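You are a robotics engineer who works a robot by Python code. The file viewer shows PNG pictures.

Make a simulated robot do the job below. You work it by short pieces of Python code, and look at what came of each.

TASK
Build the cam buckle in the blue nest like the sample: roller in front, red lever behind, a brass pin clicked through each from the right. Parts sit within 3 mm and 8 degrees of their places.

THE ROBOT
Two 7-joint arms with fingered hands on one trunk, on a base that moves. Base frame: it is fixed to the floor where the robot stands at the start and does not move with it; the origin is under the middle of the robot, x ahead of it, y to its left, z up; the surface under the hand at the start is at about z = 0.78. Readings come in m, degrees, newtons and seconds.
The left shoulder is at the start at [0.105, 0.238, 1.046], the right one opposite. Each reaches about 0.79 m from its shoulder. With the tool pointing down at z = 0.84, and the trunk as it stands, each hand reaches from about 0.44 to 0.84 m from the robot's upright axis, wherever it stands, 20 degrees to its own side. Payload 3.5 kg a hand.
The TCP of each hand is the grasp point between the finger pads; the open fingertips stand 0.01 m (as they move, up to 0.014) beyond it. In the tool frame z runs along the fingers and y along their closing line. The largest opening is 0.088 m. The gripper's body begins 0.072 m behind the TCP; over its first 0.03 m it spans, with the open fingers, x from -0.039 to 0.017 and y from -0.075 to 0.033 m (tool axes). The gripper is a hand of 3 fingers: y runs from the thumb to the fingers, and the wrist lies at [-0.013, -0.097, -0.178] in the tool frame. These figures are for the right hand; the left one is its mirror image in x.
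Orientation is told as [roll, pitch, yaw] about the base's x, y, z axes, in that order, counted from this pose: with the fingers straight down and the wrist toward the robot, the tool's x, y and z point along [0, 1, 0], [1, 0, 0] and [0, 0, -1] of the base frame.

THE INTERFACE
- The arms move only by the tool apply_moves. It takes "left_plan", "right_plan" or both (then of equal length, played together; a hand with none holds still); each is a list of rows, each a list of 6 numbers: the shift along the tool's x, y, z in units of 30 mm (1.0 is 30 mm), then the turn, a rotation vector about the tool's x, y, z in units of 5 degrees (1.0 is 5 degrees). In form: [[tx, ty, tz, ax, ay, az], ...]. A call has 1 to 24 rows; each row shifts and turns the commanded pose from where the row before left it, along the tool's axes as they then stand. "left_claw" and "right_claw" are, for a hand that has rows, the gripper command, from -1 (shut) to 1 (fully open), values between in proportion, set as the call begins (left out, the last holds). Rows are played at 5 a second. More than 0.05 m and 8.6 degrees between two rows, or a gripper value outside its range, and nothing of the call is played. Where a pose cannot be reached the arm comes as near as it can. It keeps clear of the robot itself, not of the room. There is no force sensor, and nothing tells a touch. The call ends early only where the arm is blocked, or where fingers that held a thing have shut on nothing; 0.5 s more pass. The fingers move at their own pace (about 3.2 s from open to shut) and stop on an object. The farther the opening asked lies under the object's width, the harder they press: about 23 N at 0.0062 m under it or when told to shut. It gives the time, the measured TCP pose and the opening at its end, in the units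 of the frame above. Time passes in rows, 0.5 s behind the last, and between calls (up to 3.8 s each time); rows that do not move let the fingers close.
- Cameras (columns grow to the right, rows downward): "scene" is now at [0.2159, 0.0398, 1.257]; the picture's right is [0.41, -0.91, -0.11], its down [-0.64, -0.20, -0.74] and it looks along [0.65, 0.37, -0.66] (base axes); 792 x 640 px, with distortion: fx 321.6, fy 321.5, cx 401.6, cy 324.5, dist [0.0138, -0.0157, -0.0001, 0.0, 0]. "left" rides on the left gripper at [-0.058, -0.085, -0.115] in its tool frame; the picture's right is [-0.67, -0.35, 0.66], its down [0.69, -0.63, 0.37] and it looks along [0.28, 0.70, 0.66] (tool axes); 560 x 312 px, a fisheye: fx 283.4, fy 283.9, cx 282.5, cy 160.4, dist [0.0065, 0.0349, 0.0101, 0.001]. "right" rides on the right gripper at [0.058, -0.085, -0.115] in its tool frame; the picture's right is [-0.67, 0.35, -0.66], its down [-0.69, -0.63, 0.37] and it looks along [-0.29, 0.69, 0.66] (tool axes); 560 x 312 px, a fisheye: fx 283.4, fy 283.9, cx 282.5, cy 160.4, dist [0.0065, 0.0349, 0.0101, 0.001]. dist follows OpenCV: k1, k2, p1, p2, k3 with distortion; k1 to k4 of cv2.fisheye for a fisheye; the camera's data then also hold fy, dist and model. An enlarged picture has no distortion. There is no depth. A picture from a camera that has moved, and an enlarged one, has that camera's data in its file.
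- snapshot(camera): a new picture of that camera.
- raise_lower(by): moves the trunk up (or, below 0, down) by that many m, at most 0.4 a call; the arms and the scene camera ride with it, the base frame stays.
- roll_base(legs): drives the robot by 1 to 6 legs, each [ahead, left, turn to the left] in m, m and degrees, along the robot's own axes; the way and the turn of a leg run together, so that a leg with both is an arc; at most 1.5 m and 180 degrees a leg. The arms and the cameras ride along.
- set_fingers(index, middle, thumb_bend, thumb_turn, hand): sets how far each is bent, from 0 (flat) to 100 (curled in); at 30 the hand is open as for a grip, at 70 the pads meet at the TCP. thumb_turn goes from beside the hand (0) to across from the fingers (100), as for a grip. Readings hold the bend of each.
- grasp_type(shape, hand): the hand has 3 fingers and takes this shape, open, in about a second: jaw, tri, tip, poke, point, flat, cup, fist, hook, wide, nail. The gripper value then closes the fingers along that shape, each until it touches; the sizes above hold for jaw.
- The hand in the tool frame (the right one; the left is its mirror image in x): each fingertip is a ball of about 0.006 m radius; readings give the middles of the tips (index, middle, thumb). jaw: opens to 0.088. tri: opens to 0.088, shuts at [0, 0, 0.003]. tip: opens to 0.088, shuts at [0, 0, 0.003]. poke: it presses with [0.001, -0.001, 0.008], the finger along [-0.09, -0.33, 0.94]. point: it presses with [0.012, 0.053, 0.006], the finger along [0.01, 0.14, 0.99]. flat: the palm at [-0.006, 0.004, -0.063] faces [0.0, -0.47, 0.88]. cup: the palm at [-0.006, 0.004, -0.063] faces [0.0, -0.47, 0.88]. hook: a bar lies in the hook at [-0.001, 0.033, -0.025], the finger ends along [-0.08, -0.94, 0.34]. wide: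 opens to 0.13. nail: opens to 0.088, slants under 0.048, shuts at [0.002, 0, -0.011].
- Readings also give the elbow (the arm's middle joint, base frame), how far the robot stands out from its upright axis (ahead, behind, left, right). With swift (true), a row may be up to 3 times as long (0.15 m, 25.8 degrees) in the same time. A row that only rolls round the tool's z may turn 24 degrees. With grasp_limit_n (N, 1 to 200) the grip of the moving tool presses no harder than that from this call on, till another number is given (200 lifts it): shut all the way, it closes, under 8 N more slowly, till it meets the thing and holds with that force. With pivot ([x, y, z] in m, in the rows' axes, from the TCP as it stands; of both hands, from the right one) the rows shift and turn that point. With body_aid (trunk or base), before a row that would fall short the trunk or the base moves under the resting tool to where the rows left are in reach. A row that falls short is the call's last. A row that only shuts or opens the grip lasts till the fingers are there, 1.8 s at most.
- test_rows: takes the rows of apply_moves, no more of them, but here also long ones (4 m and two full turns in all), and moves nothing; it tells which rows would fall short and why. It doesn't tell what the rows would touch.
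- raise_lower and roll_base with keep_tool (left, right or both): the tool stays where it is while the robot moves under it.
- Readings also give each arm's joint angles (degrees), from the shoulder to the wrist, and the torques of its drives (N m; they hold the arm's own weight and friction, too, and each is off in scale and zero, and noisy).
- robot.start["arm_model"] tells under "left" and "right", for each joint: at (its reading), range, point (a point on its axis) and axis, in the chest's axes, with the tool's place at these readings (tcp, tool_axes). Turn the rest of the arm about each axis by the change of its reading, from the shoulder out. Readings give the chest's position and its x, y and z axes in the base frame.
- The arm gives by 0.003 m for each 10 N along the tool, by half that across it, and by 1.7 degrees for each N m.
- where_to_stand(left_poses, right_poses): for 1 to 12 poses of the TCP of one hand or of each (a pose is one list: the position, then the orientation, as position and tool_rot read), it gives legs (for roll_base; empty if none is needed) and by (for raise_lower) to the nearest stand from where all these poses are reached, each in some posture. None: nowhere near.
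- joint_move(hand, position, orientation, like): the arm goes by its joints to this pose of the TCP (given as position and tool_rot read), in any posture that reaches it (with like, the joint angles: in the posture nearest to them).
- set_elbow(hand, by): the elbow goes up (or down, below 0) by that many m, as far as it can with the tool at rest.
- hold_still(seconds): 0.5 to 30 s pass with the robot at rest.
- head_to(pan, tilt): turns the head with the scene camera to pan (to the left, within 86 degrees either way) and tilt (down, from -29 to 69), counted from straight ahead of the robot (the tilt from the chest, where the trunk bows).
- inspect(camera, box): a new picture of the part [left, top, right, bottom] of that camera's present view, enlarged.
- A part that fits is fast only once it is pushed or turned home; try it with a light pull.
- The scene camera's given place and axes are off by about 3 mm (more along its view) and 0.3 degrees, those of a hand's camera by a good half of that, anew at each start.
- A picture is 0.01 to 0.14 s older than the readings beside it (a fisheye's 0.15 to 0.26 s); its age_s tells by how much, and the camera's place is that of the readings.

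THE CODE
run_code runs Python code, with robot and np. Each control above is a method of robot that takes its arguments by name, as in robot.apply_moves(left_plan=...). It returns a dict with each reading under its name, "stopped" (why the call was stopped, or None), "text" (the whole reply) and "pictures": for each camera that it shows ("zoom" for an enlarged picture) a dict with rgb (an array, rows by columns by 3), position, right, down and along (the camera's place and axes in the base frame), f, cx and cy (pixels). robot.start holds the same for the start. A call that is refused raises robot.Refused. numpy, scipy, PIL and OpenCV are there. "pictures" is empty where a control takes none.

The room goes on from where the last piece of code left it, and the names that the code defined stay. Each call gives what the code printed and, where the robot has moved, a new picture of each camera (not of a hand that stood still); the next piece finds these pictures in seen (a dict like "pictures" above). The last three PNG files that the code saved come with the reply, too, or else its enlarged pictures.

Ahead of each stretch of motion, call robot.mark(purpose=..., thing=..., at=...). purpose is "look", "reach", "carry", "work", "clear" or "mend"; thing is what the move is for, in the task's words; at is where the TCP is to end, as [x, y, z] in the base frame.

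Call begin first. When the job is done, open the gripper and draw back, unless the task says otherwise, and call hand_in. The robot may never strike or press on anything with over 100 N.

Request:
begin()

```text
The code runs in /workdir/runs/start0.
time_s: 0.0
left_position: [0.4355, 0.3238, 1.0772]
left_tool_rot: [-0.1, 0.1, 0.1]
left_finger_gap: 0.0878
left_shape: jaw
left_bend: [30.0, 30.0, 30.0, 97.0]
left_fingertips: [[-0.0045, 0.0487, 0.0012], [0.0091, 0.0496, 0.0033], [0.0001, -0.0497, 0.0012]]
left_joint angles: [52.9, 123.9, -9.7, 124.0, 130.7, -79.3, 64.3]
left_joint torques: [3.29, 6.69, 5.85, -4.21, -0.23, 0.24, 0.02]
left_elbow: [0.1003, 0.4945, 1.2036]
right_position: [0.5115, -0.0406, 1.1318]
right_tool_rot: [0.0, 0.2, 0.0]
right_finger_gap: 0.0877
right_shape: jaw
right_bend: [30.0, 30.0, 30.0, 97.0]
right_fingertips: [[0.005, 0.0487, 0.0026], [-0.009, 0.0496, 0.0034], [0.0003, -0.0504, 0.0017]]
right_joint angles: [140.0, 54.8, -81.2, 99.5, -120.5, 106.4, -138.2]
right_joint torques: [11.01, 2.31, 4.59, -2.47, -0.39, -0.27, 0.05]
right_elbow: [0.3268, -0.3276, 1.2589]
trunk travel left (down, up): [-0.137, 0.318]
robot x, y, heading: [0.0028, -0.0008, -0.1]
stands out: [0.576, 0.236, 0.573, 0.382]
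chest position: [0.0527, 0.001, 1.0521]
chest axes: [[0.9641, -0.0003, -0.2655], [0.0, 1.0, -0.001], [0.2655, 0.001, 0.9641]]
head pan, tilt: [25.0, 27.5]
at 0 s; pictures: scene, right, left
```

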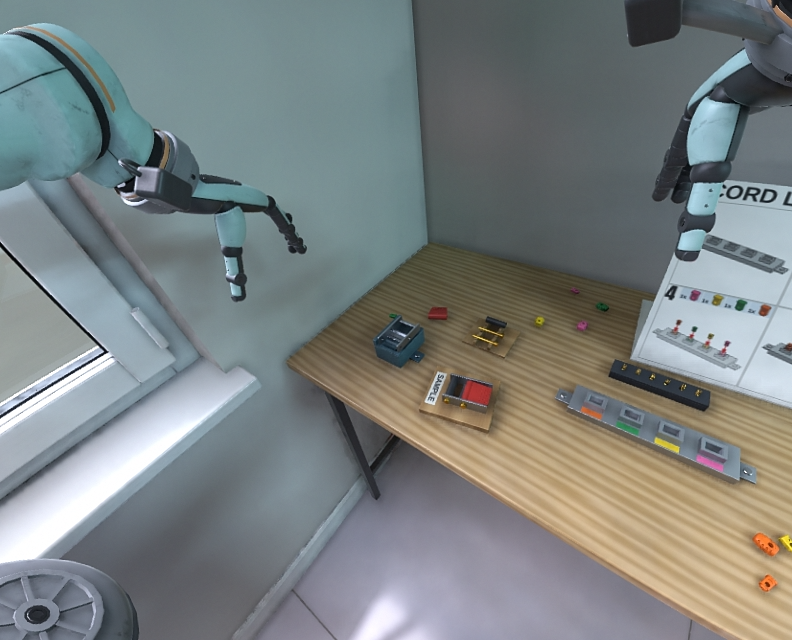

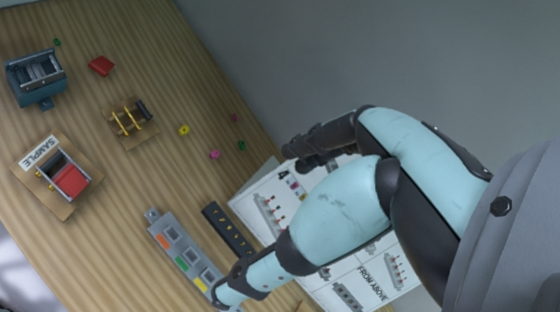

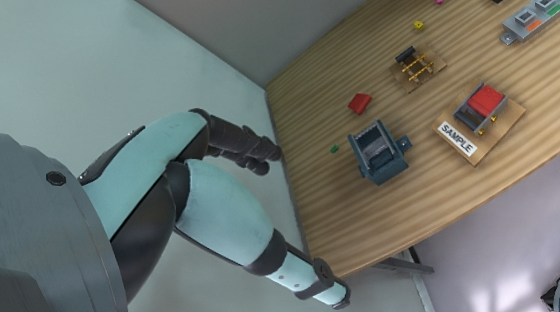

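```python
print(robot.start.keys())
print(robot.start['arm_model'])
for k,v in robot.start['pictures'].items():
    print(k,{a:b for a,b in v.items() if a!='rgb'})
z1=robot.inspect(camera='scene',box=[360,295,460,375])
z2=robot.inspect(camera='scene',box=[410,360,510,440])
z3=robot.inspect(camera='scene',box=[450,295,550,375])
print(z1['text'])
print({a:b for a,b in z1['pictures']['zoom'].items() if a!='rgb'}, z1['pictures']['zoom']['rgb'].shape)
```

```text
dict_keys(['stopped', 'text', 'time_s', 'left_position', 'left_tool_rot', 'left_finger_gap', 'left_shape', 'left_bend', 'left_fingertips', 'left_joint angles', 'left_joint torques', 'left_elbow', 'right_position', 'right_tool_rot', 'right_finger_gap', 'right_shape', 'right_bend', 'right_fingertips', 'right_joint angles', 'right_joint torques', 'right_elbow', 'trunk travel left (down, up)', 'robot x, y, heading', 'stands out', 'chest position', 'chest axes', 'head pan, tilt', 'pictures', 'arm_model'])
{'left': {'at': [52.89, 123.93, -9.68, 124.01, 130.72, -79.34, 64.34], 'range': [[-66.0, 170.0], [-23.0, 147.0], [-147.0, 147.0], [2.0, 144.0], [-164.0, 164.0], [-164.0, 164.0], [-172.0, 172.0]], 'point': [[0.0361, 0.1719, 0.0007], [0.052, 0.237, 0.0083], [0.0311, 0.315, 0.0489], [0.0031, 0.4923, 0.1631], [0.0757, 0.4543, 0.2129], [0.217, 0.335, 0.2728], [0.2607, 0.3351, 0.2394]], 'axis': [[0.0013, -0.955, -0.2965], [0.6008, -0.2363, 0.7637], [0.2315, -0.863, -0.4491], [0.6532, 0.48, -0.5856], [-0.7271, 0.6135, -0.3082], [-0.8713, -0.3759, -0.3154], [-0.7937, -0.0012, 0.6083]], 'slides': [False, False, False, False, False, False, False], 'tcp': [0.358, 0.3226, 0.1274], 'tool_axes': [[-0.0012, 1.0, 0.0003], [0.9635, 0.0011, 0.2678], [0.2678, 0.0006, -0.9635]]}, 'right': {'at': [139.99, 54.77, -81.18, 99.55, -120.55, 106.42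, -138.18], 'range': [[-66.0, 170.0], [-23.0, 147.0], [-147.0, 147.0], [2.0, 144.0], [-164.0, 164.0], [-164.0, 164.0], [-172.0, 172.0]], 'point': [[0.0362, -0.1741, 0.0003], [0.0489, -0.2311, 0.0339], [0.0947, -0.2676, 0.1027], [0.2094, -0.3264, 0.272], [0.2417, -0.2449, 0.3112], [0.2768, -0.0568, 0.3452], [0.3205, -0.0567, 0.3117]], 'axis': [[-0.0007, -0.9556, 0.2946], [0.768, -0.1892, -0.6118], [0.5071, -0.4039, 0.7614], [-0.8189, 0.0497, 0.5717], [0.181, 0.9678, 0.175], [0.0448, 0.6462, -0.7618], [0.7933, 0.0013, -0.6088]], 'slides': [False, False, False, False, False, False, False], 'tcp': [0.4177, -0.0439, 0.1997], 'tool_axes': [[-0.0008, 1.0, 0.0011], [0.9637, 0.0004, 0.2672], [0.2672, 0.0013, -0.9637]]}}
scene {'position': array([0.2159, 0.0398, 1.257 ]), 'right': array([ 0.4069, -0.9067, -0.1111]), 'down': array([-0.639 , -0.1956, -0.7439]), 'along': array([ 0.6528,  0.3738, -0.6589]), 'f': 321.6, 'cx': 401.6, 'cy': 324.5, 'fy': 321.5, 'dist': array([ 0.0138, -0.0157, -0.0001,  0.    ,  0.    ]), 'model': 'radial', 'age_s': 0.039}
right {'position': array([0.4272, 0.0164, 1.2472]), 'right': array([ 0.3506, -0.669 ,  0.6553]), 'down': array([-0.6303, -0.6861, -0.3633]), 'along': array([ 0.6927, -0.2857, -0.6623]), 'f': 283.4, 'cx': 282.5, 'cy': 160.4, 'fy': 283.9, 'dist': array([0.0065, 0.0349, 0.0101, 0.001 ]), 'model': 'fisheye', 'age_s': 0.18}
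left {'position': array([0.3501, 0.2674, 1.193 ]), 'right': array([-0.3477, -0.6715, -0.6544]), 'down': array([-0.6312,  0.6837, -0.3662]), 'along': array([ 0.6934,  0.2857, -0.6615]), 'f': 283.4, 'cx': 282.5, 'cy': 160.4, 'fy': 283.9, 'dist': array([0.0065, 0.0349, 0.0101, 0.001 ]), 'model': 'fisheye', 'age_s': 0.175}
7.92 times; it has an f, cx and cy of its own
{'position': array([0.2159, 0.0398, 1.257 ]), 'right': array([ 0.4069, -0.9067, -0.1111]), 'down': array([-0.639 , -0.1956, -0.7439]), 'along': array([ 0.6528,  0.3738, -0.6589]), 'f': 2548.4, 'cx': 329.6, 'cy': 235.9, 'age_s': 0.039} (639, 792, 3)
at 0 s; pictures: 002_zoom.png, 003_zoom.png, 004_zoom.png
```

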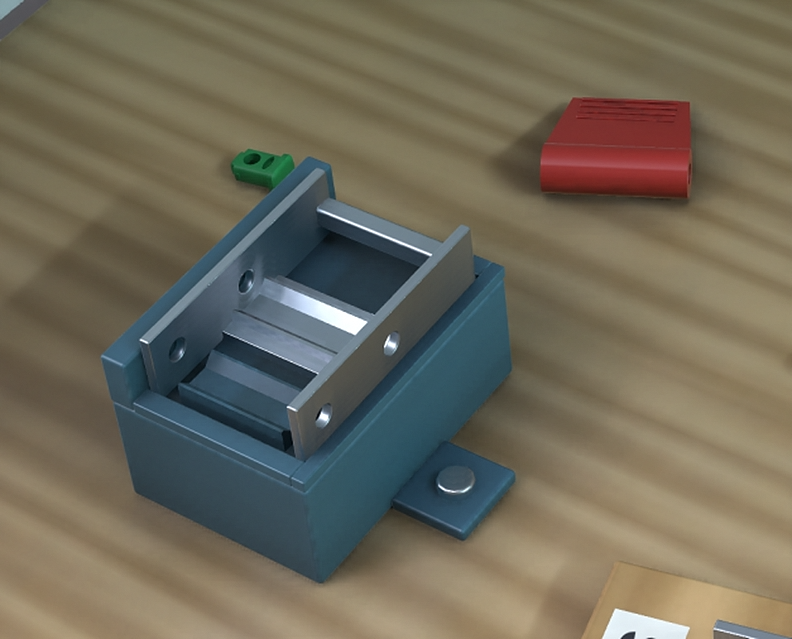

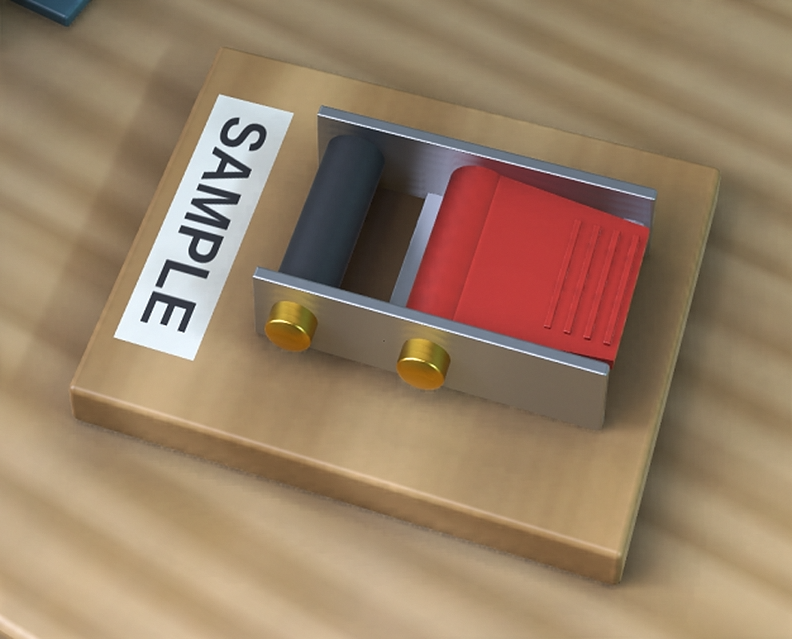

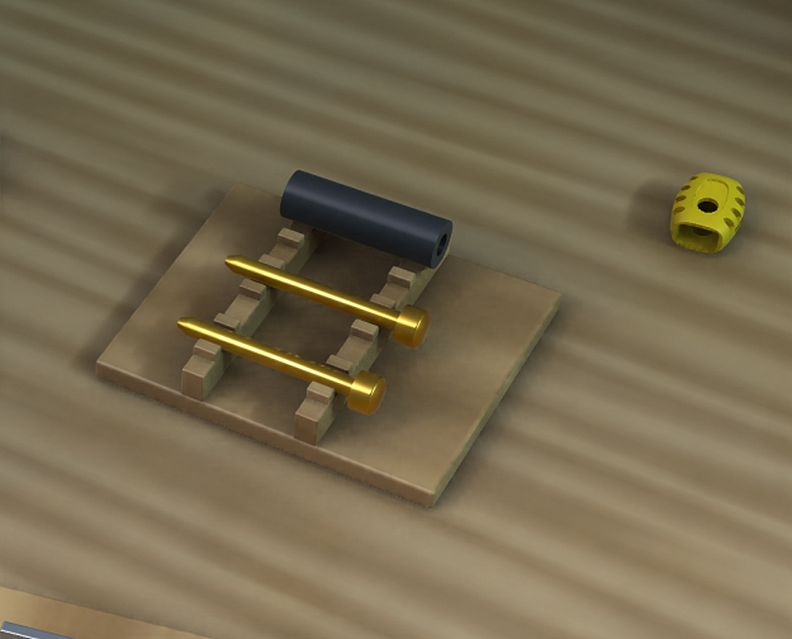

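```python
import cv2, pickle
from PIL import Image
Z={}
def zoom(name,cam,box):
    r=robot.inspect(camera=cam,box=box); p=r['pictures']['zoom']; Z[name]=p
    return p
Z['s_nest']=z1['pictures']['zoom'];Z['s_samp']=z2['pictures']['zoom'];Z['s_rack']=z3['pictures']['zoom']
p=zoom('l_nest','left',[325,110,445,190]); print(p['rgb'].shape,p['f'],p['cx'],p['cy'],p['along'])
p=zoom('l_samp','left',[425,75,545,165]); print(p['rgb'].shape)
p=zoom('r_nest','right',[0,40,100,115]); print(p['rgb'].shape)
```

```text
(560, 560, 3) 1127.2 -170.4 326.9 [ 0.6934  0.2857 -0.6615]
(560, 560, 3)
(560, 560, 3)
at 0 s; pictures: 005_zoom.png, 006_zoom.png, 007_zoom.png
```

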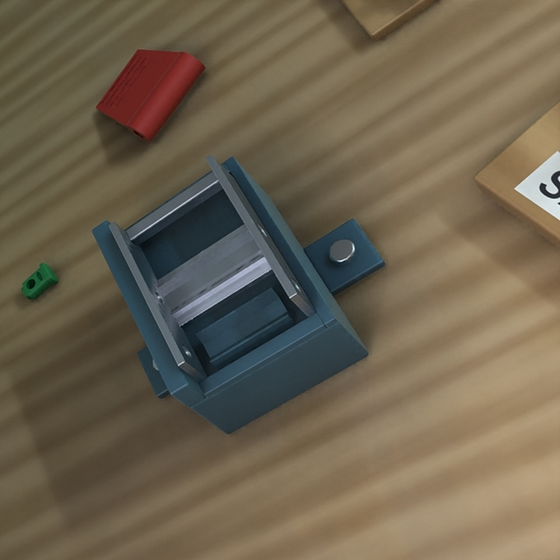

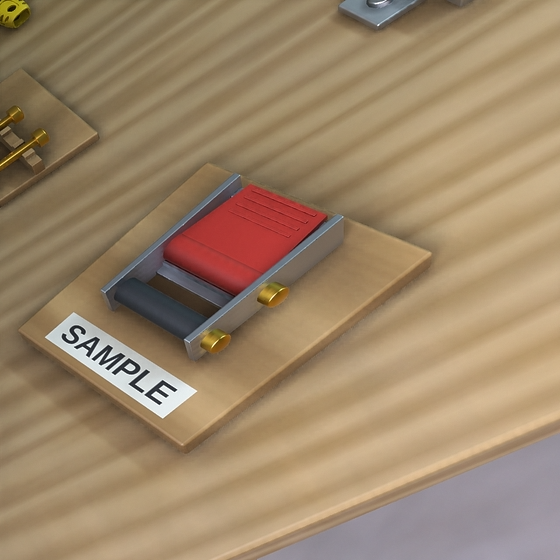

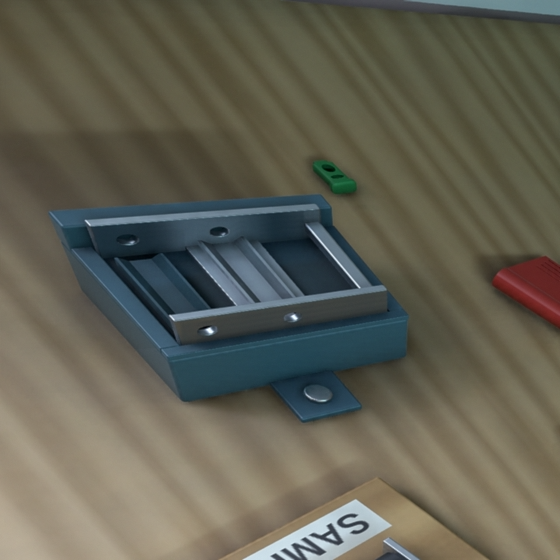

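```python
from scipy.spatial.transform import Rotation as Rot
from scipy.optimize import least_squares
def axes(p):
    M=np.array([p['right'],p['down'],p['along']],float).T
    U,S,Vt=np.linalg.svd(M); return U@Vt
def ray(p,u,v):
    if 'model' in p and p.get('dist') is not None:
        K=np.array([[p['f'],0,p['cx']],[0,p['fy'],p['cy']],[0,0,1.]])
        pts=np.array([[[u,v]]],float)
        if p['model']=='fisheye': x,y=cv2.fisheye.undistortPoints(pts,K,np.array(p['dist'],float))[0,0]
        else: x,y=cv2.undistortPoints(pts,K,np.array(p['dist'],float))[0,0]
    else: x,y=(u-p['cx'])/p['f'],(v-p['cy'])/p['f']
    d=axes(p)@np.array([x,y,1.]); return np.array(p['position'],float),d/np.linalg.norm(d)
def proj(p,X):
    X=np.atleast_2d(np.array(X,float)); c=(X-p['position'])@axes(p)
    if 'model' in p and p.get('dist') is not None:
        K=np.array([[p['f'],0,p['cx']],[0,p['fy'],p['cy']],[0,0,1.]])
        if p['model']=='fisheye': o=cv2.fisheye.projectPoints(c[None],np.zeros(3),np.zeros(3),K,np.array(p['dist'],float))[0][0]
        else: o=cv2.projectPoints(c,np.zeros(3),np.zeros(3),K,np.array(p['dist'],float))[0][:,0]
    else: o=np.c_[c[:,0]/c[:,2]*p['f']+p['cx'],c[:,1]/c[:,2]*p['f']+p['cy']]
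    return o
def onz(p,u,v,z):
    o,d=ray(p,u,v); return o+d*(z-o[2])/d[2]
def tri(obs):
    A=np.zeros((3,3));b=np.zeros(3);R=[]
    for p,u,v in obs:
        o,d=ray(p,u,v);P=np.eye(3)-np.outer(d,d);A+=P;b+=P@o;R.append((o,P))
    X=np.linalg.solve(A,b); return X,[round(float(np.linalg.norm(P@(X-o)))*1000,2) for o,P in R]
def show(p,fn,crop=None,s=1,pts=None,lines=None,grid=None,gamma=1.0):
    im=p['rgb'] if isinstance(p,dict) else p
    if gamma!=1.0: im=(255*(im/255.)**gamma).astype(np.uint8)
    x0,y0=0,0
    if crop: x0,y0,x1,y1=crop; im=im[y0:y1,x0:x1]
    im=cv2.resize(np.ascontiguousarray(im),None,fx=s,fy=s,interpolation=cv2.INTER_CUBIC)
    T=lambda u,v:(int(round(((u-x0+.5)*s-.5)*16)),int(round(((v-y0+.5)*s-.5)*16)))
    if grid:
        H,W=im.shape[:2]
        for g in range((x0//grid+1)*grid,x0+int(W/s),grid):
            a=T(g,0)[0]//16; cv2.line(im,(a,0),(a,8),(255,255,0),1); cv2.putText(im,str(g),(a-12,20),0,.4,(255,255,0),1)
            for h in range((y0//grid+1)*grid,y0+int(H/s),grid): cv2.circle(im,T(g,h),16,(255,255,0),-1,cv2.LINE_AA,4)
        for h in range((y0//grid+1)*grid,y0+int(H/s),grid):
            a=T(0,h)[1]//16; cv2.putText(im,str(h),(0,a+4),0,.4,(255,255,0),1)
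    if lines is not None:
        for L in lines:
            q=proj(p,L)
            for a,b in zip(q[:-1],q[1:]): cv2.line(im,T(*a),T(*b),(0,255,0),1,cv2.LINE_AA,4)
    if pts is not None:
        for a in proj(p,pts): cv2.circle(im,T(*a),40,(255,0,255),1,cv2.LINE_AA,4)
    Image.fromarray(im).save(fn)
np.set_printoptions(precision=4,suppress=True)
p=zoom('l_nest2','left',[345,118,415,188]); show(p,'a.png',s=2,grid=50,gamma=.7)
p=zoom('r_nest2','right',[2,45,70,113]); show(p,'b.png',s=2,grid=50,gamma=.7)
p=zoom('s_nest2','scene',[368,310,438,372]); show(p,'c.png',s=1.5,grid=50,gamma=.7)
```

```text
at 0 s; pictures: a.png, b.png, c.png
```

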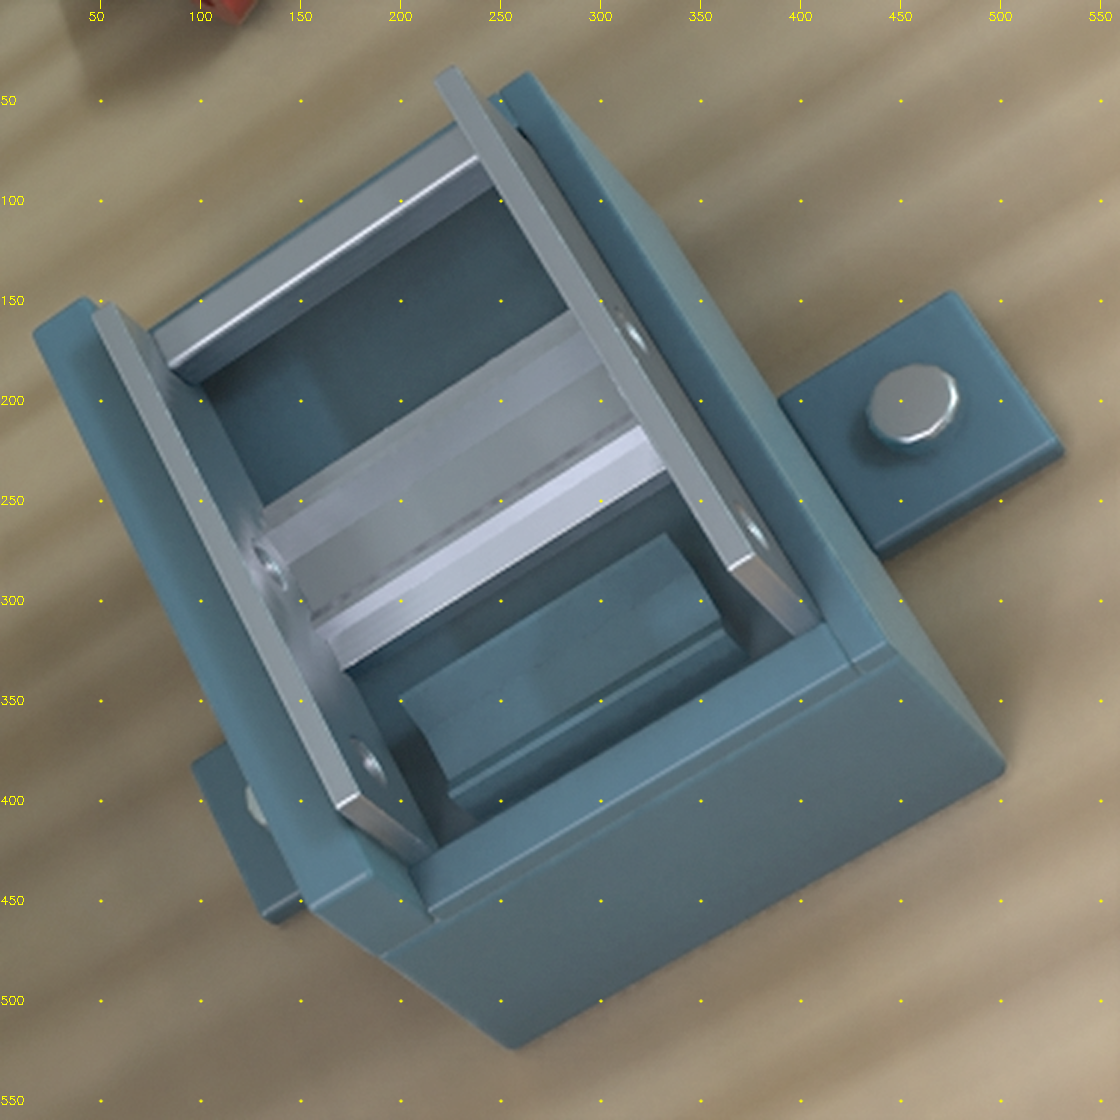

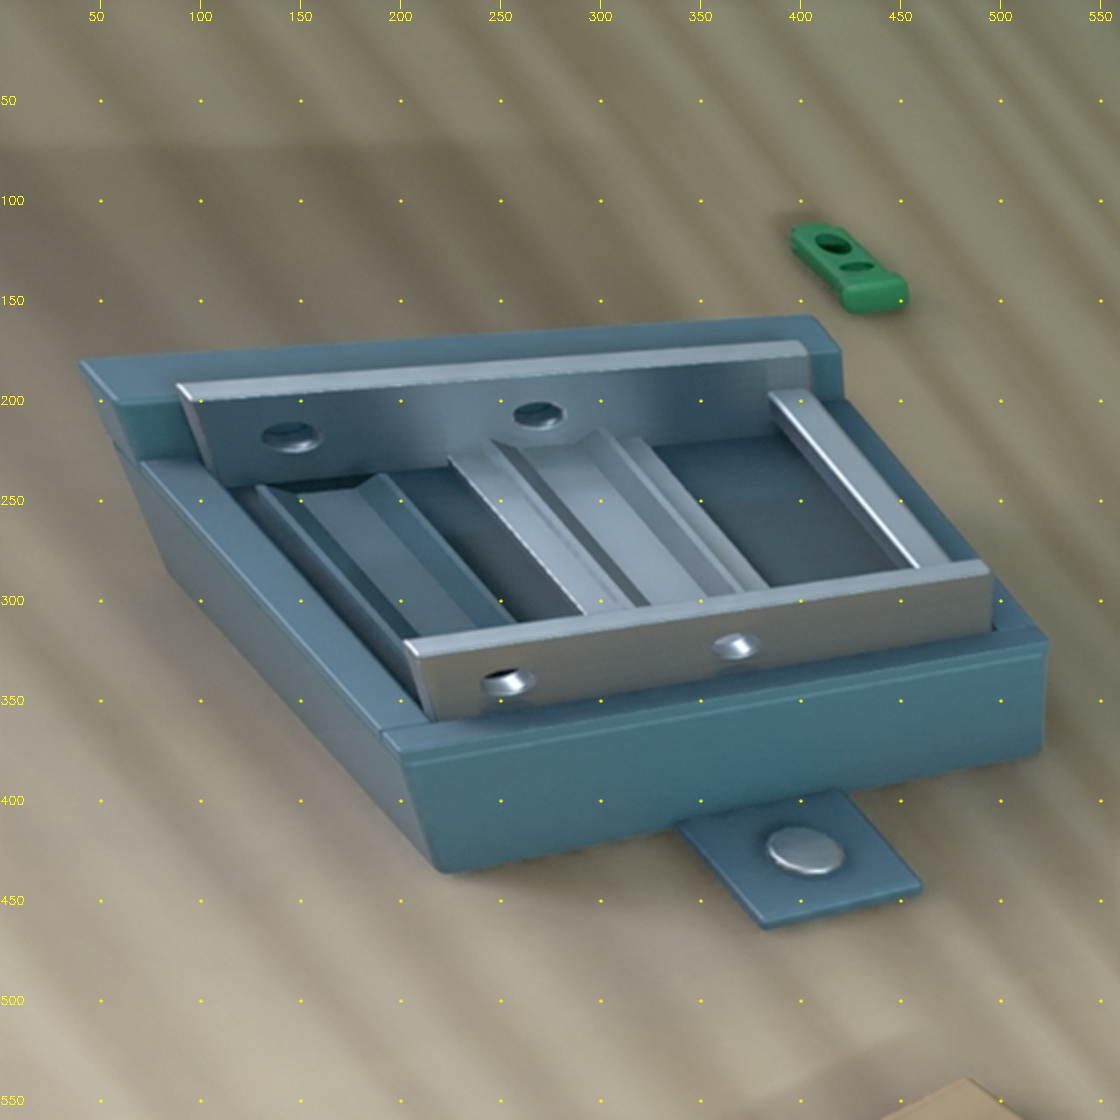

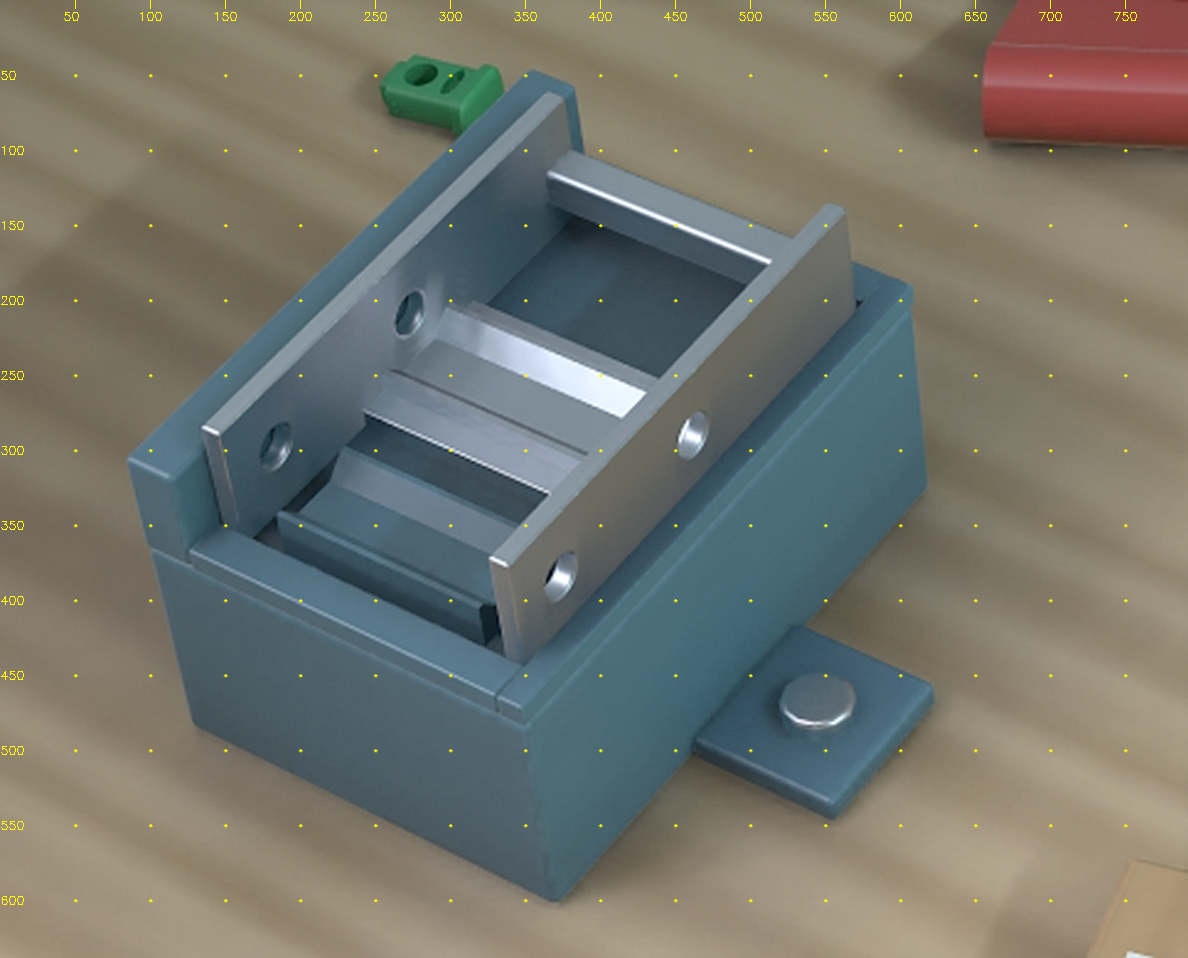

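```python
def px(u,v,s): return ((u+.5)/s-.5,(v+.5)/s-.5)
F={
'RFi':((729,569),(404,641),(490,559)),
'RFo':((752,556),(415,657),(508,566)),
'RBi':((436,76),(982,561),(830,203)),
'RBo':((455,66),(990,574),(846,210)),
'LFo':((337,807),(177,384),(203,427)),
'LFi':((358,795),(191,401),(219,433)),
'LBo':((93,312),(800,340),(548,92)),
'LBi':((112,301),(808,355),(564,98)),
'hRF':((754,526),(507,682),(561,575)),
'hRB':((633,333),(736,645),(693,435)),
'hLF':((367,760),(292,437),(276,446)),
'hLB':((267,562),(540,414),(410,313)),
'nFR':((1005,770),(440,874),(558,903)),
'nFL':((513,1051),(168,575),(194,723)),
'screw':((912,403),(806,849),(818,699)),
}
P={}
for k,(l,r,s) in F.items():
    ob=[(Z['l_nest2'],*px(*l,2)),(Z['r_nest2'],*px(*r,2)),(Z['s_nest2'],*px(*s,1.5))]
    X,e=tri(ob);P[k]=X; print(k,X,e,tri(ob[:2]))
p=zoom('l_rack','left',[385,35,455,105]); show(p,'a.png',s=2,grid=50,gamma=.7)
p=zoom('r_rack','right',[97,87,163,153]); show(p,'b.png',s=2,grid=50,gamma=.7)
p=zoom('s_rack2','scene',[462,308,528,362]); show(p,'c.png',s=1.5,grid=50,gamma=.7)
```

```text
RFi [0.571  0.2635 0.8371] [1.7, 1.49, 2.57] (array([0.5709, 0.2648, 0.8347]), [0.63, 0.63])
RFo [0.5703 0.261  0.8372] [1.83, 1.72, 2.78] (array([0.5702, 0.2623, 0.8344]), [0.79, 0.79])
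RBi [0.6412 0.248  0.8375] [1.9, 1.54, 2.96] (array([0.6415, 0.2492, 0.8345]), [0.46, 0.46])
RBo [0.6407 0.2457 0.8371] [2.01, 1.72, 3.16] (array([0.641 , 0.2471, 0.8341]), [0.58, 0.58])
LFo [0.58   0.307  0.8378] [1.77, 1.43, 2.6] (array([0.5801, 0.3085, 0.835 ]), [0.55, 0.55])
LFi [0.5795 0.3045 0.8377] [1.87, 1.64, 2.75] (array([0.5797, 0.3061, 0.8345]), [0.66, 0.66])
LBo [0.6505 0.2918 0.8379] [1.94, 1.35, 2.9] (array([0.6509, 0.2932, 0.8349]), [0.29, 0.29])
LBi [0.6496 0.2892 0.8379] [2.05, 1.65, 3.15] (array([0.6501, 0.2908, 0.8346]), [0.51, 0.51])
hRF [0.5786 0.2588 0.828 ] [1.84, 1.53, 2.75] (array([0.5787, 0.2601, 0.8251]), [0.57, 0.57])
hRB [0.606  0.2532 0.8277] [1.95, 1.45, 2.93] (array([0.6061, 0.2545, 0.8248]), [0.42, 0.42])
hLF [0.588  0.3025 0.8282] [1.83, 1.6, 2.71] (array([0.5882, 0.3041, 0.8252]), [0.66, 0.66])
hLB [0.6153 0.2966 0.8284] [1.8, 1.44, 2.7] (array([0.6155, 0.2981, 0.8255]), [0.5, 0.5])
nFR [0.5634 0.2581 0.7848] [1.9, 1.73, 2.85] (array([0.5633, 0.2595, 0.7819]), [0.82, 0.82])
nFL [0.5751 0.3154 0.7855] [2.02, 1.94, 2.89] (array([0.5754, 0.3174, 0.7815]), [0.91, 0.91])
screw [0.6008 0.2374 0.7903] [1.93, 1.47, 2.88] (array([0.6009, 0.2387, 0.7872]), [0.48, 0.48])
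at 0 s; pictures: a.png, b.png, c.png
```

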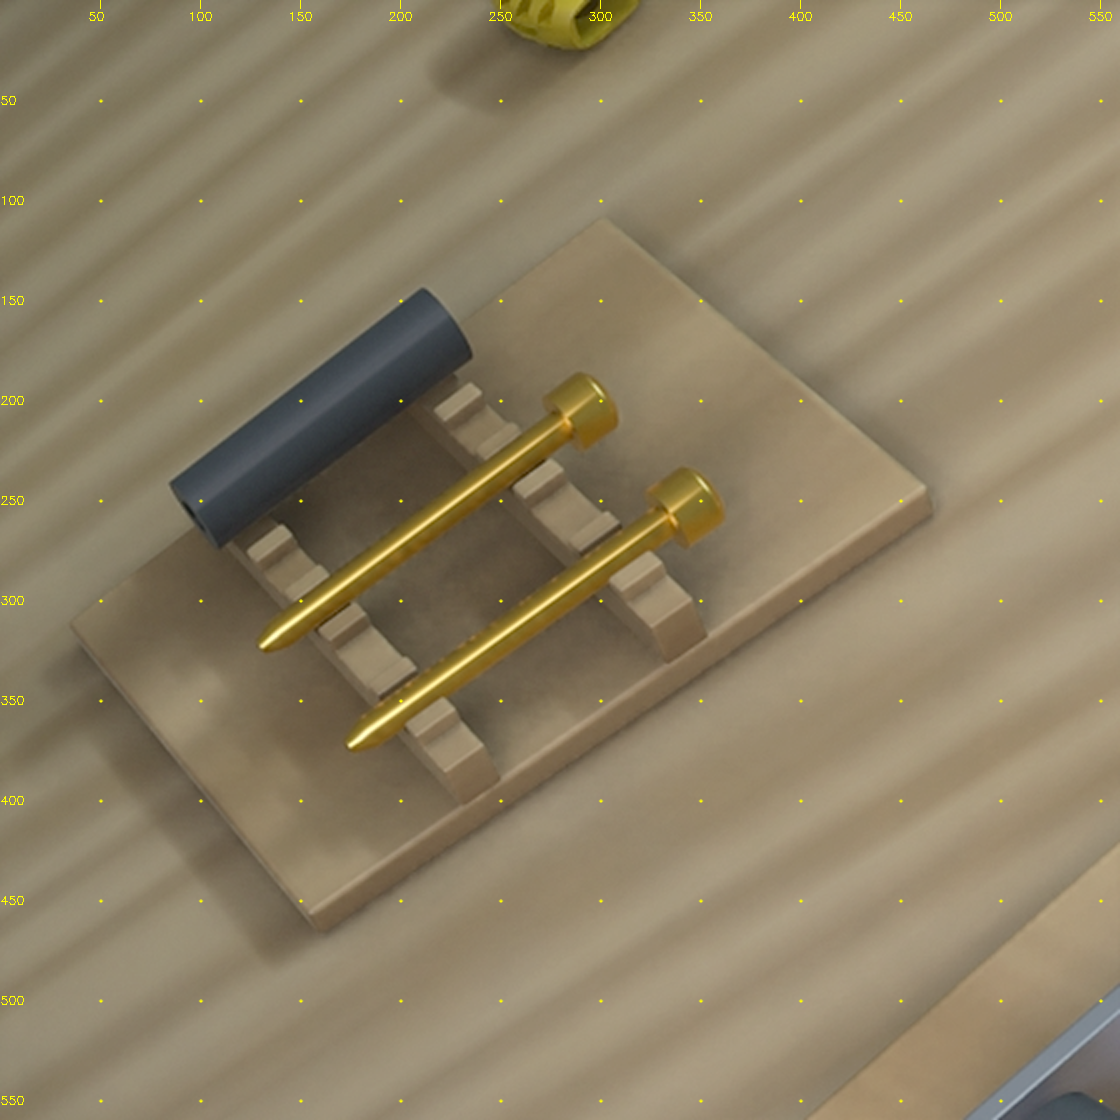

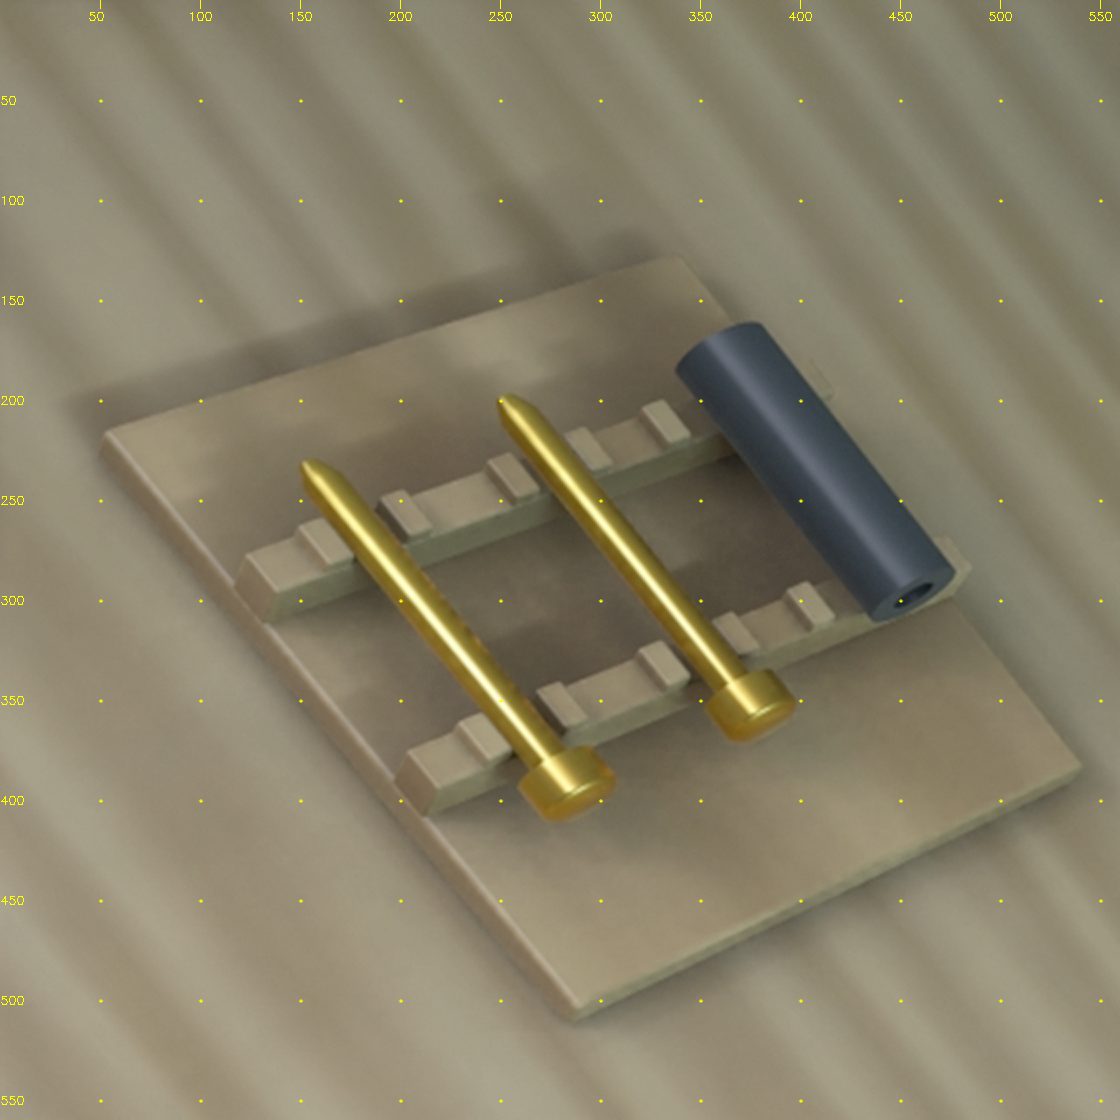

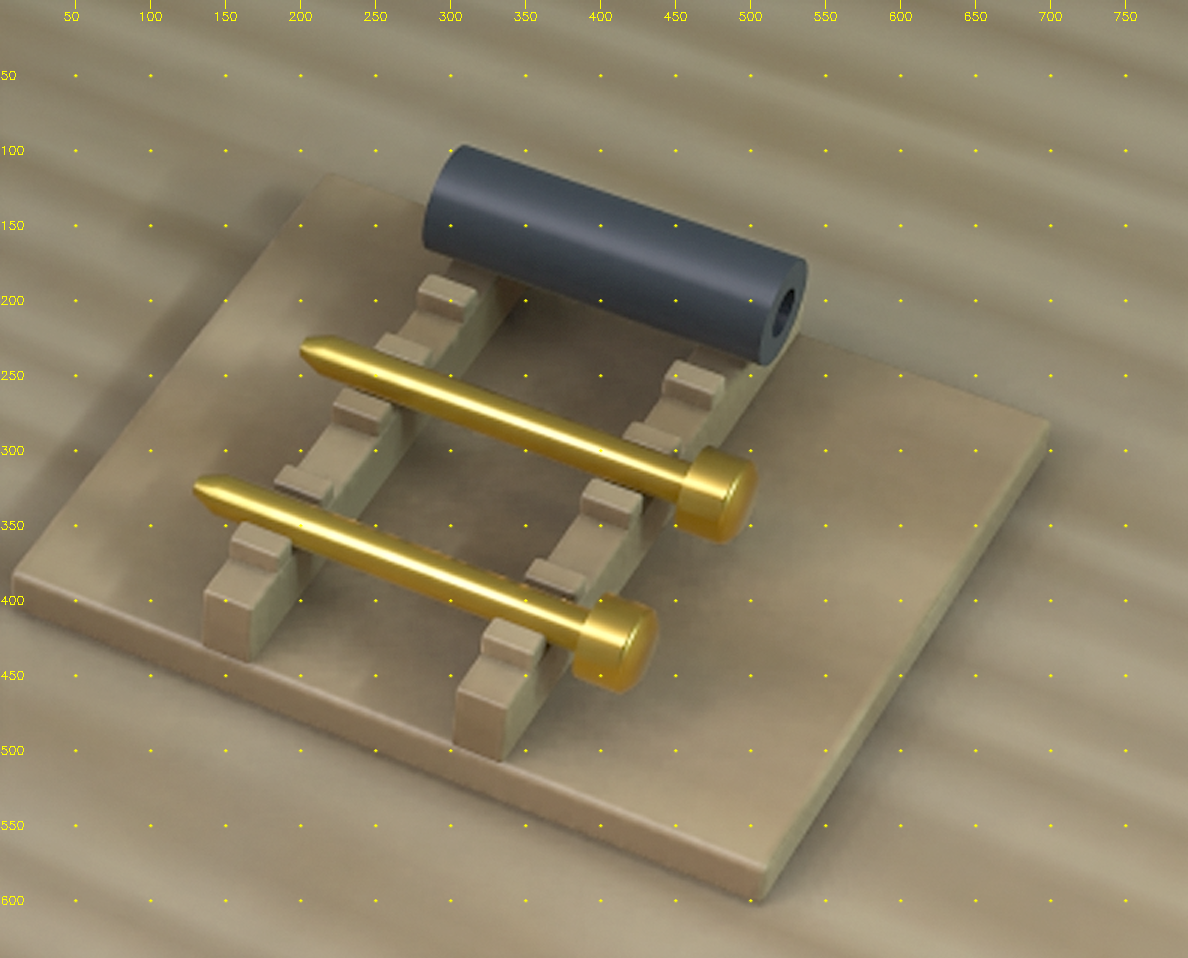

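```python
G={
'bFL':((311,910),(106,434),(12,577)),
'bFR':((927,487),(581,1002),(766,869)),
'bBL':((70,626),(681,254),(329,172)),
'bBR':((604,217),(1083,767),(1051,423)),
'bFRb':((932,513),(575,1021),(761,903)),
'tip1':((347,746),(304,463),(193,488)),
'tip2':((260,648),(501,397),(301,348)),
'head1':((686,506),(567,783),(615,642)),
'head2':((581,410),(751,705),(716,494)),
'rolR':((448,323),(912,594),(784,312)),
'rolL':((195,515),(719,347),(446,197)),
'railL':((465,804),(266,623),(248,660)),
'railR':((669,662),(425,816),(500,762)),
}
G.pop('railL');G.pop('railR')
G['railLr']=((501,779),(266,623),(248,660)); G['railRr']=((709,637),(425,816),(500,762)); G['railRt']=((691,598),(440,786),(505,707))
for k,(l,r,s) in G.items():
    ob=[(Z['l_rack'],*px(*l,2)),(Z['r_rack'],*px(*r,2)),(Z['s_rack2'],*px(*s,1.5))]
    X,e=tri(ob);P[k]=X; print(k,X,e,tri(ob[:2]))
p=zoom('l_lev','left',[338,81,382,125]); show(p,'a.png',s=2,grid=50,gamma=.7)
p=zoom('r_lev','right',[79,44,123,88]); show(p,'b.png',s=2,grid=50,gamma=.7)
p=zoom('s_lev','scene',[418,297,458,329]); show(p,'c.png',s=1.5,grid=50,gamma=.7)
```

```text
bFL [0.6677 0.167  0.7888] [1.79, 1.67, 2.92] (array([0.668 , 0.1678, 0.7859]), [0.62, 0.62])
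bFR [0.6502 0.0801 0.7877] [2.09, 1.28, 3.19] (array([0.6503, 0.0807, 0.7849]), [0.1, 0.1])
bBL [0.746  0.1507 0.7877] [2.68, 1.7, 4.09] (array([0.7469, 0.1516, 0.7836]), [0.12, 0.12])
bBR [0.7273 0.0633 0.7876] [2.25, 1.73, 3.65] (array([0.7279, 0.0637, 0.7841]), [0.35, 0.35])
bFRb [0.651  0.0799 0.7814] [2.06, 1.46, 3.16] (array([0.6513, 0.0804, 0.7781]), [0.32, 0.32])
tip1 [0.676  0.1488 0.8004] [1.86, 1.7, 3.07] (array([0.6762, 0.1496, 0.7976]), [0.59, 0.59])
tip2 [0.7016 0.1433 0.8004] [2.09, 1.66, 3.4] (array([0.702 , 0.1442, 0.7973]), [0.4, 0.4])
head1 [0.6659 0.1003 0.8003] [2.11, 1.63, 3.37] (array([0.6662, 0.1009, 0.7971]), [0.4, 0.4])
head2 [0.6917 0.0947 0.8002] [2.12, 1.66, 3.43] (array([0.6921, 0.0953, 0.7971]), [0.38, 0.38])
rolR [0.7188 0.0931 0.8041] [2.28, 1.65, 3.68] (array([0.7192, 0.0938, 0.8009]), [0.25, 0.25])
rolL [0.7272 0.133  0.8045] [2.26, 1.52, 3.56] (array([0.7276, 0.1338, 0.8014]), [0.14, 0.14])
railLr [0.662  0.1386 0.7891] [2.2, 1.66, 3.4] (array([0.6624, 0.1393, 0.7855]), [0.41, 0.41])
railRr [0.6559 0.1093 0.7885] [2.15, 1.5, 3.28] (array([0.6563, 0.1099, 0.7851]), [0.3, 0.3])
railRt [0.656  0.1094 0.7972] [1.99, 1.56, 3.14] (array([0.6563, 0.11  , 0.7941]), [0.42, 0.42])
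at 0 s; pictures: a.png, b.png, c.png
```

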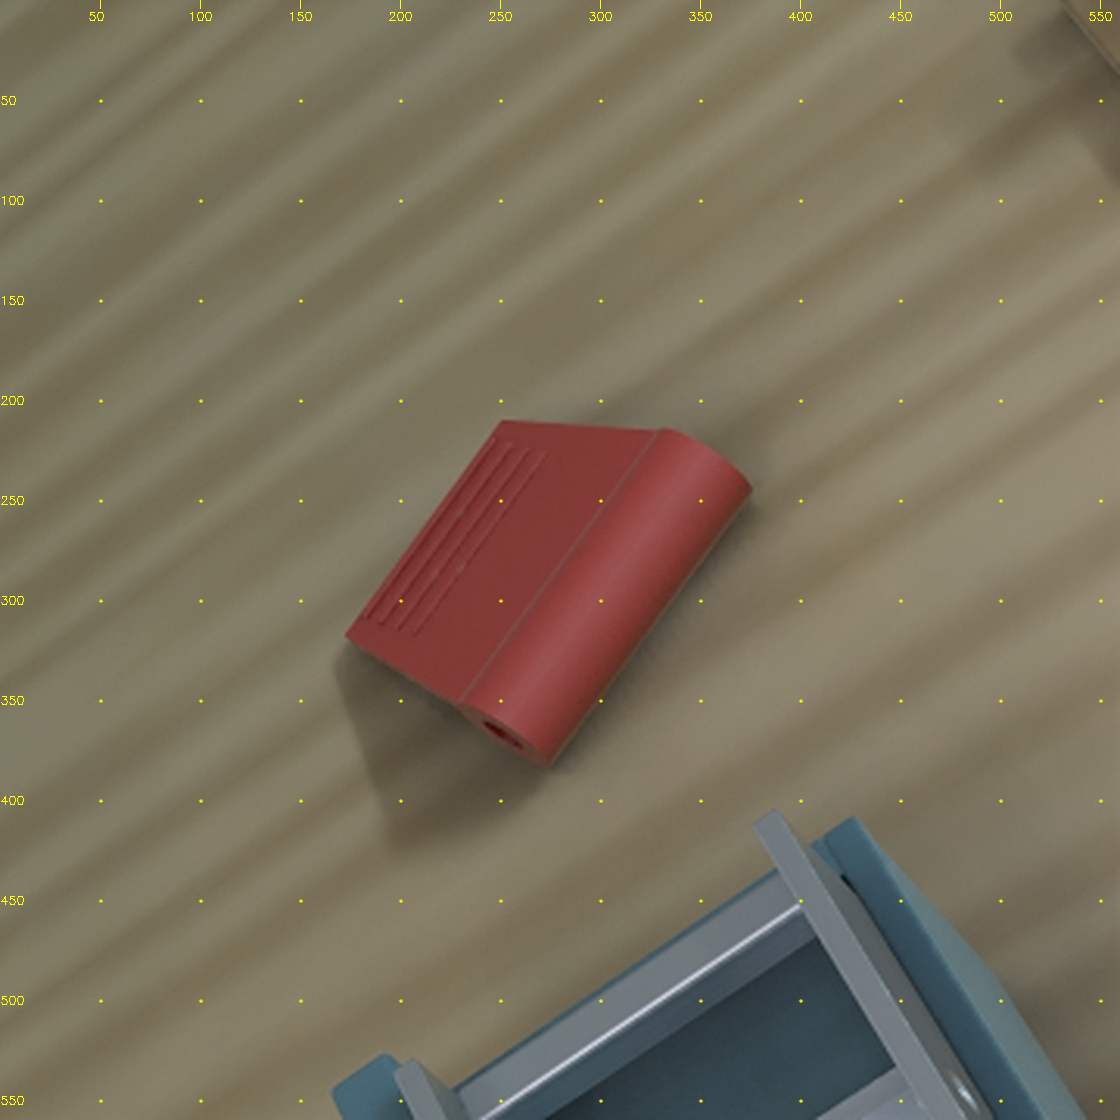

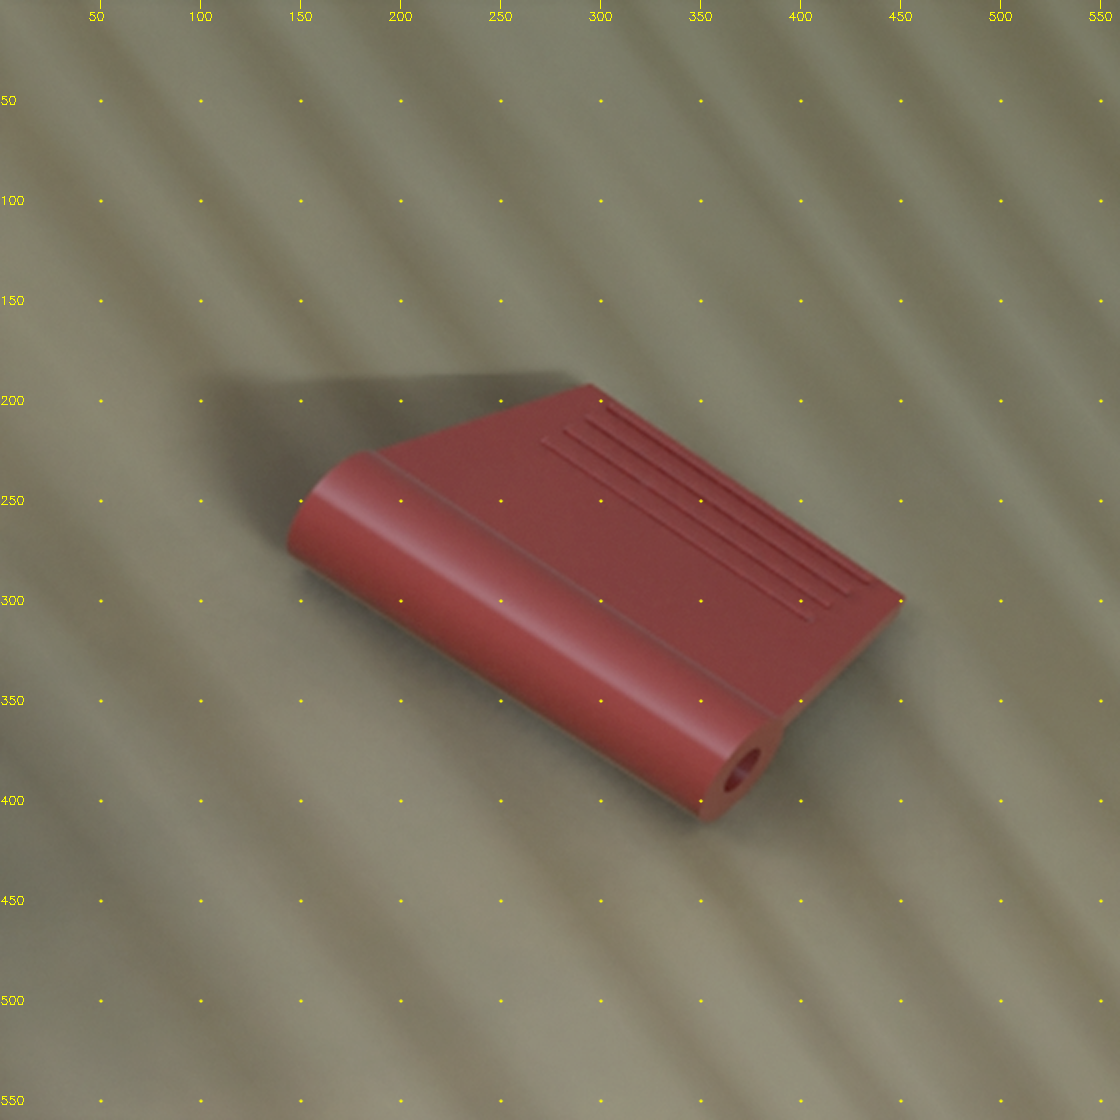

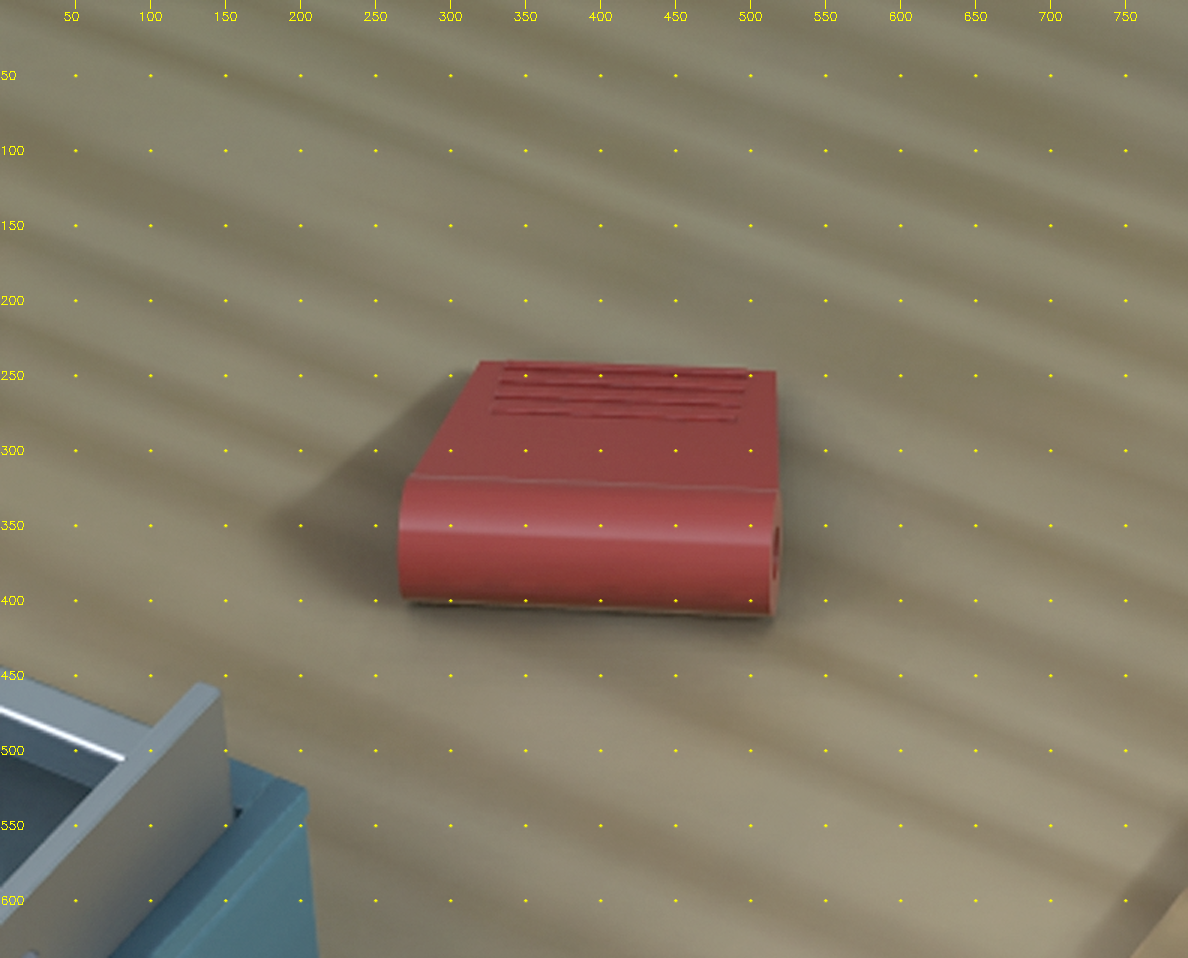

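```python
H={
'tailL':((345,635),(592,383),(481,361)),
'tailR':((502,420),(906,597),(777,371)),
'seamL':((461,704),(374,452),(412,475)),
'seamR':((659,430),(780,717),(779,490)),
'boreL':((503,735),(331,503),(405,540)),
'boreR':((708,460),(742,770),(776,553)),
'rib1L':((414,635),(541,440),(491,411)),
'rib1R':((545,453),(811,620),(738,420)),
}
for k,(l,r,s) in H.items():
    ob=[(Z['l_lev'],*px(*l,2)),(Z['r_lev'],*px(*r,2)),(Z['s_lev'],*px(*s,1.5))]
    X,e=tri(ob);P[k]=X; print(k,X,e,tri(ob[:2]))
p=zoom('l_samp2','left',[448,76,514,142]); show(p,'a.png',s=2,grid=50,gamma=.7)
p=zoom('r_samp2','right',[30,143,96,209]); show(p,'b.png',s=2,grid=50,gamma=.7)
p=zoom('s_samp2','scene',[436,368,500,420]); show(p,'c.png',s=1.5,grid=50,gamma=.7)
```

```text
tailL [0.7529 0.2625 0.7872] [2.42, 1.66, 3.73] (array([0.7539, 0.2641, 0.7834]), [0.25, 0.25])
tailR [0.7607 0.2297 0.7869] [2.49, 1.77, 3.92] (array([0.7616, 0.2311, 0.7831]), [0.28, 0.28])
seamL [0.7219 0.2589 0.7958] [2.54, 1.54, 3.75] (array([0.7228, 0.2604, 0.7918]), [0.12, 0.12])
seamR [0.7315 0.2196 0.7954] [2.39, 1.58, 3.67] (array([0.7322, 0.2208, 0.7918]), [0.19, 0.19])
boreL [0.717  0.2581 0.7911] [2.18, 1.58, 3.39] (array([0.7176, 0.2595, 0.7877]), [0.34, 0.34])
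boreR [0.7261 0.2182 0.7911] [2.36, 1.57, 3.62] (array([0.7268, 0.2194, 0.7875]), [0.21, 0.21])
rib1L [0.7402 0.2566 0.7912] [2.44, 1.67, 3.77] (array([0.741 , 0.2582, 0.7875]), [0.26, 0.26])
rib1R [0.7471 0.2297 0.7906] [2.37, 1.78, 3.78] (array([0.7479, 0.231 , 0.787 ]), [0.37, 0.37])
at 0 s; pictures: a.png, b.png, c.png
```

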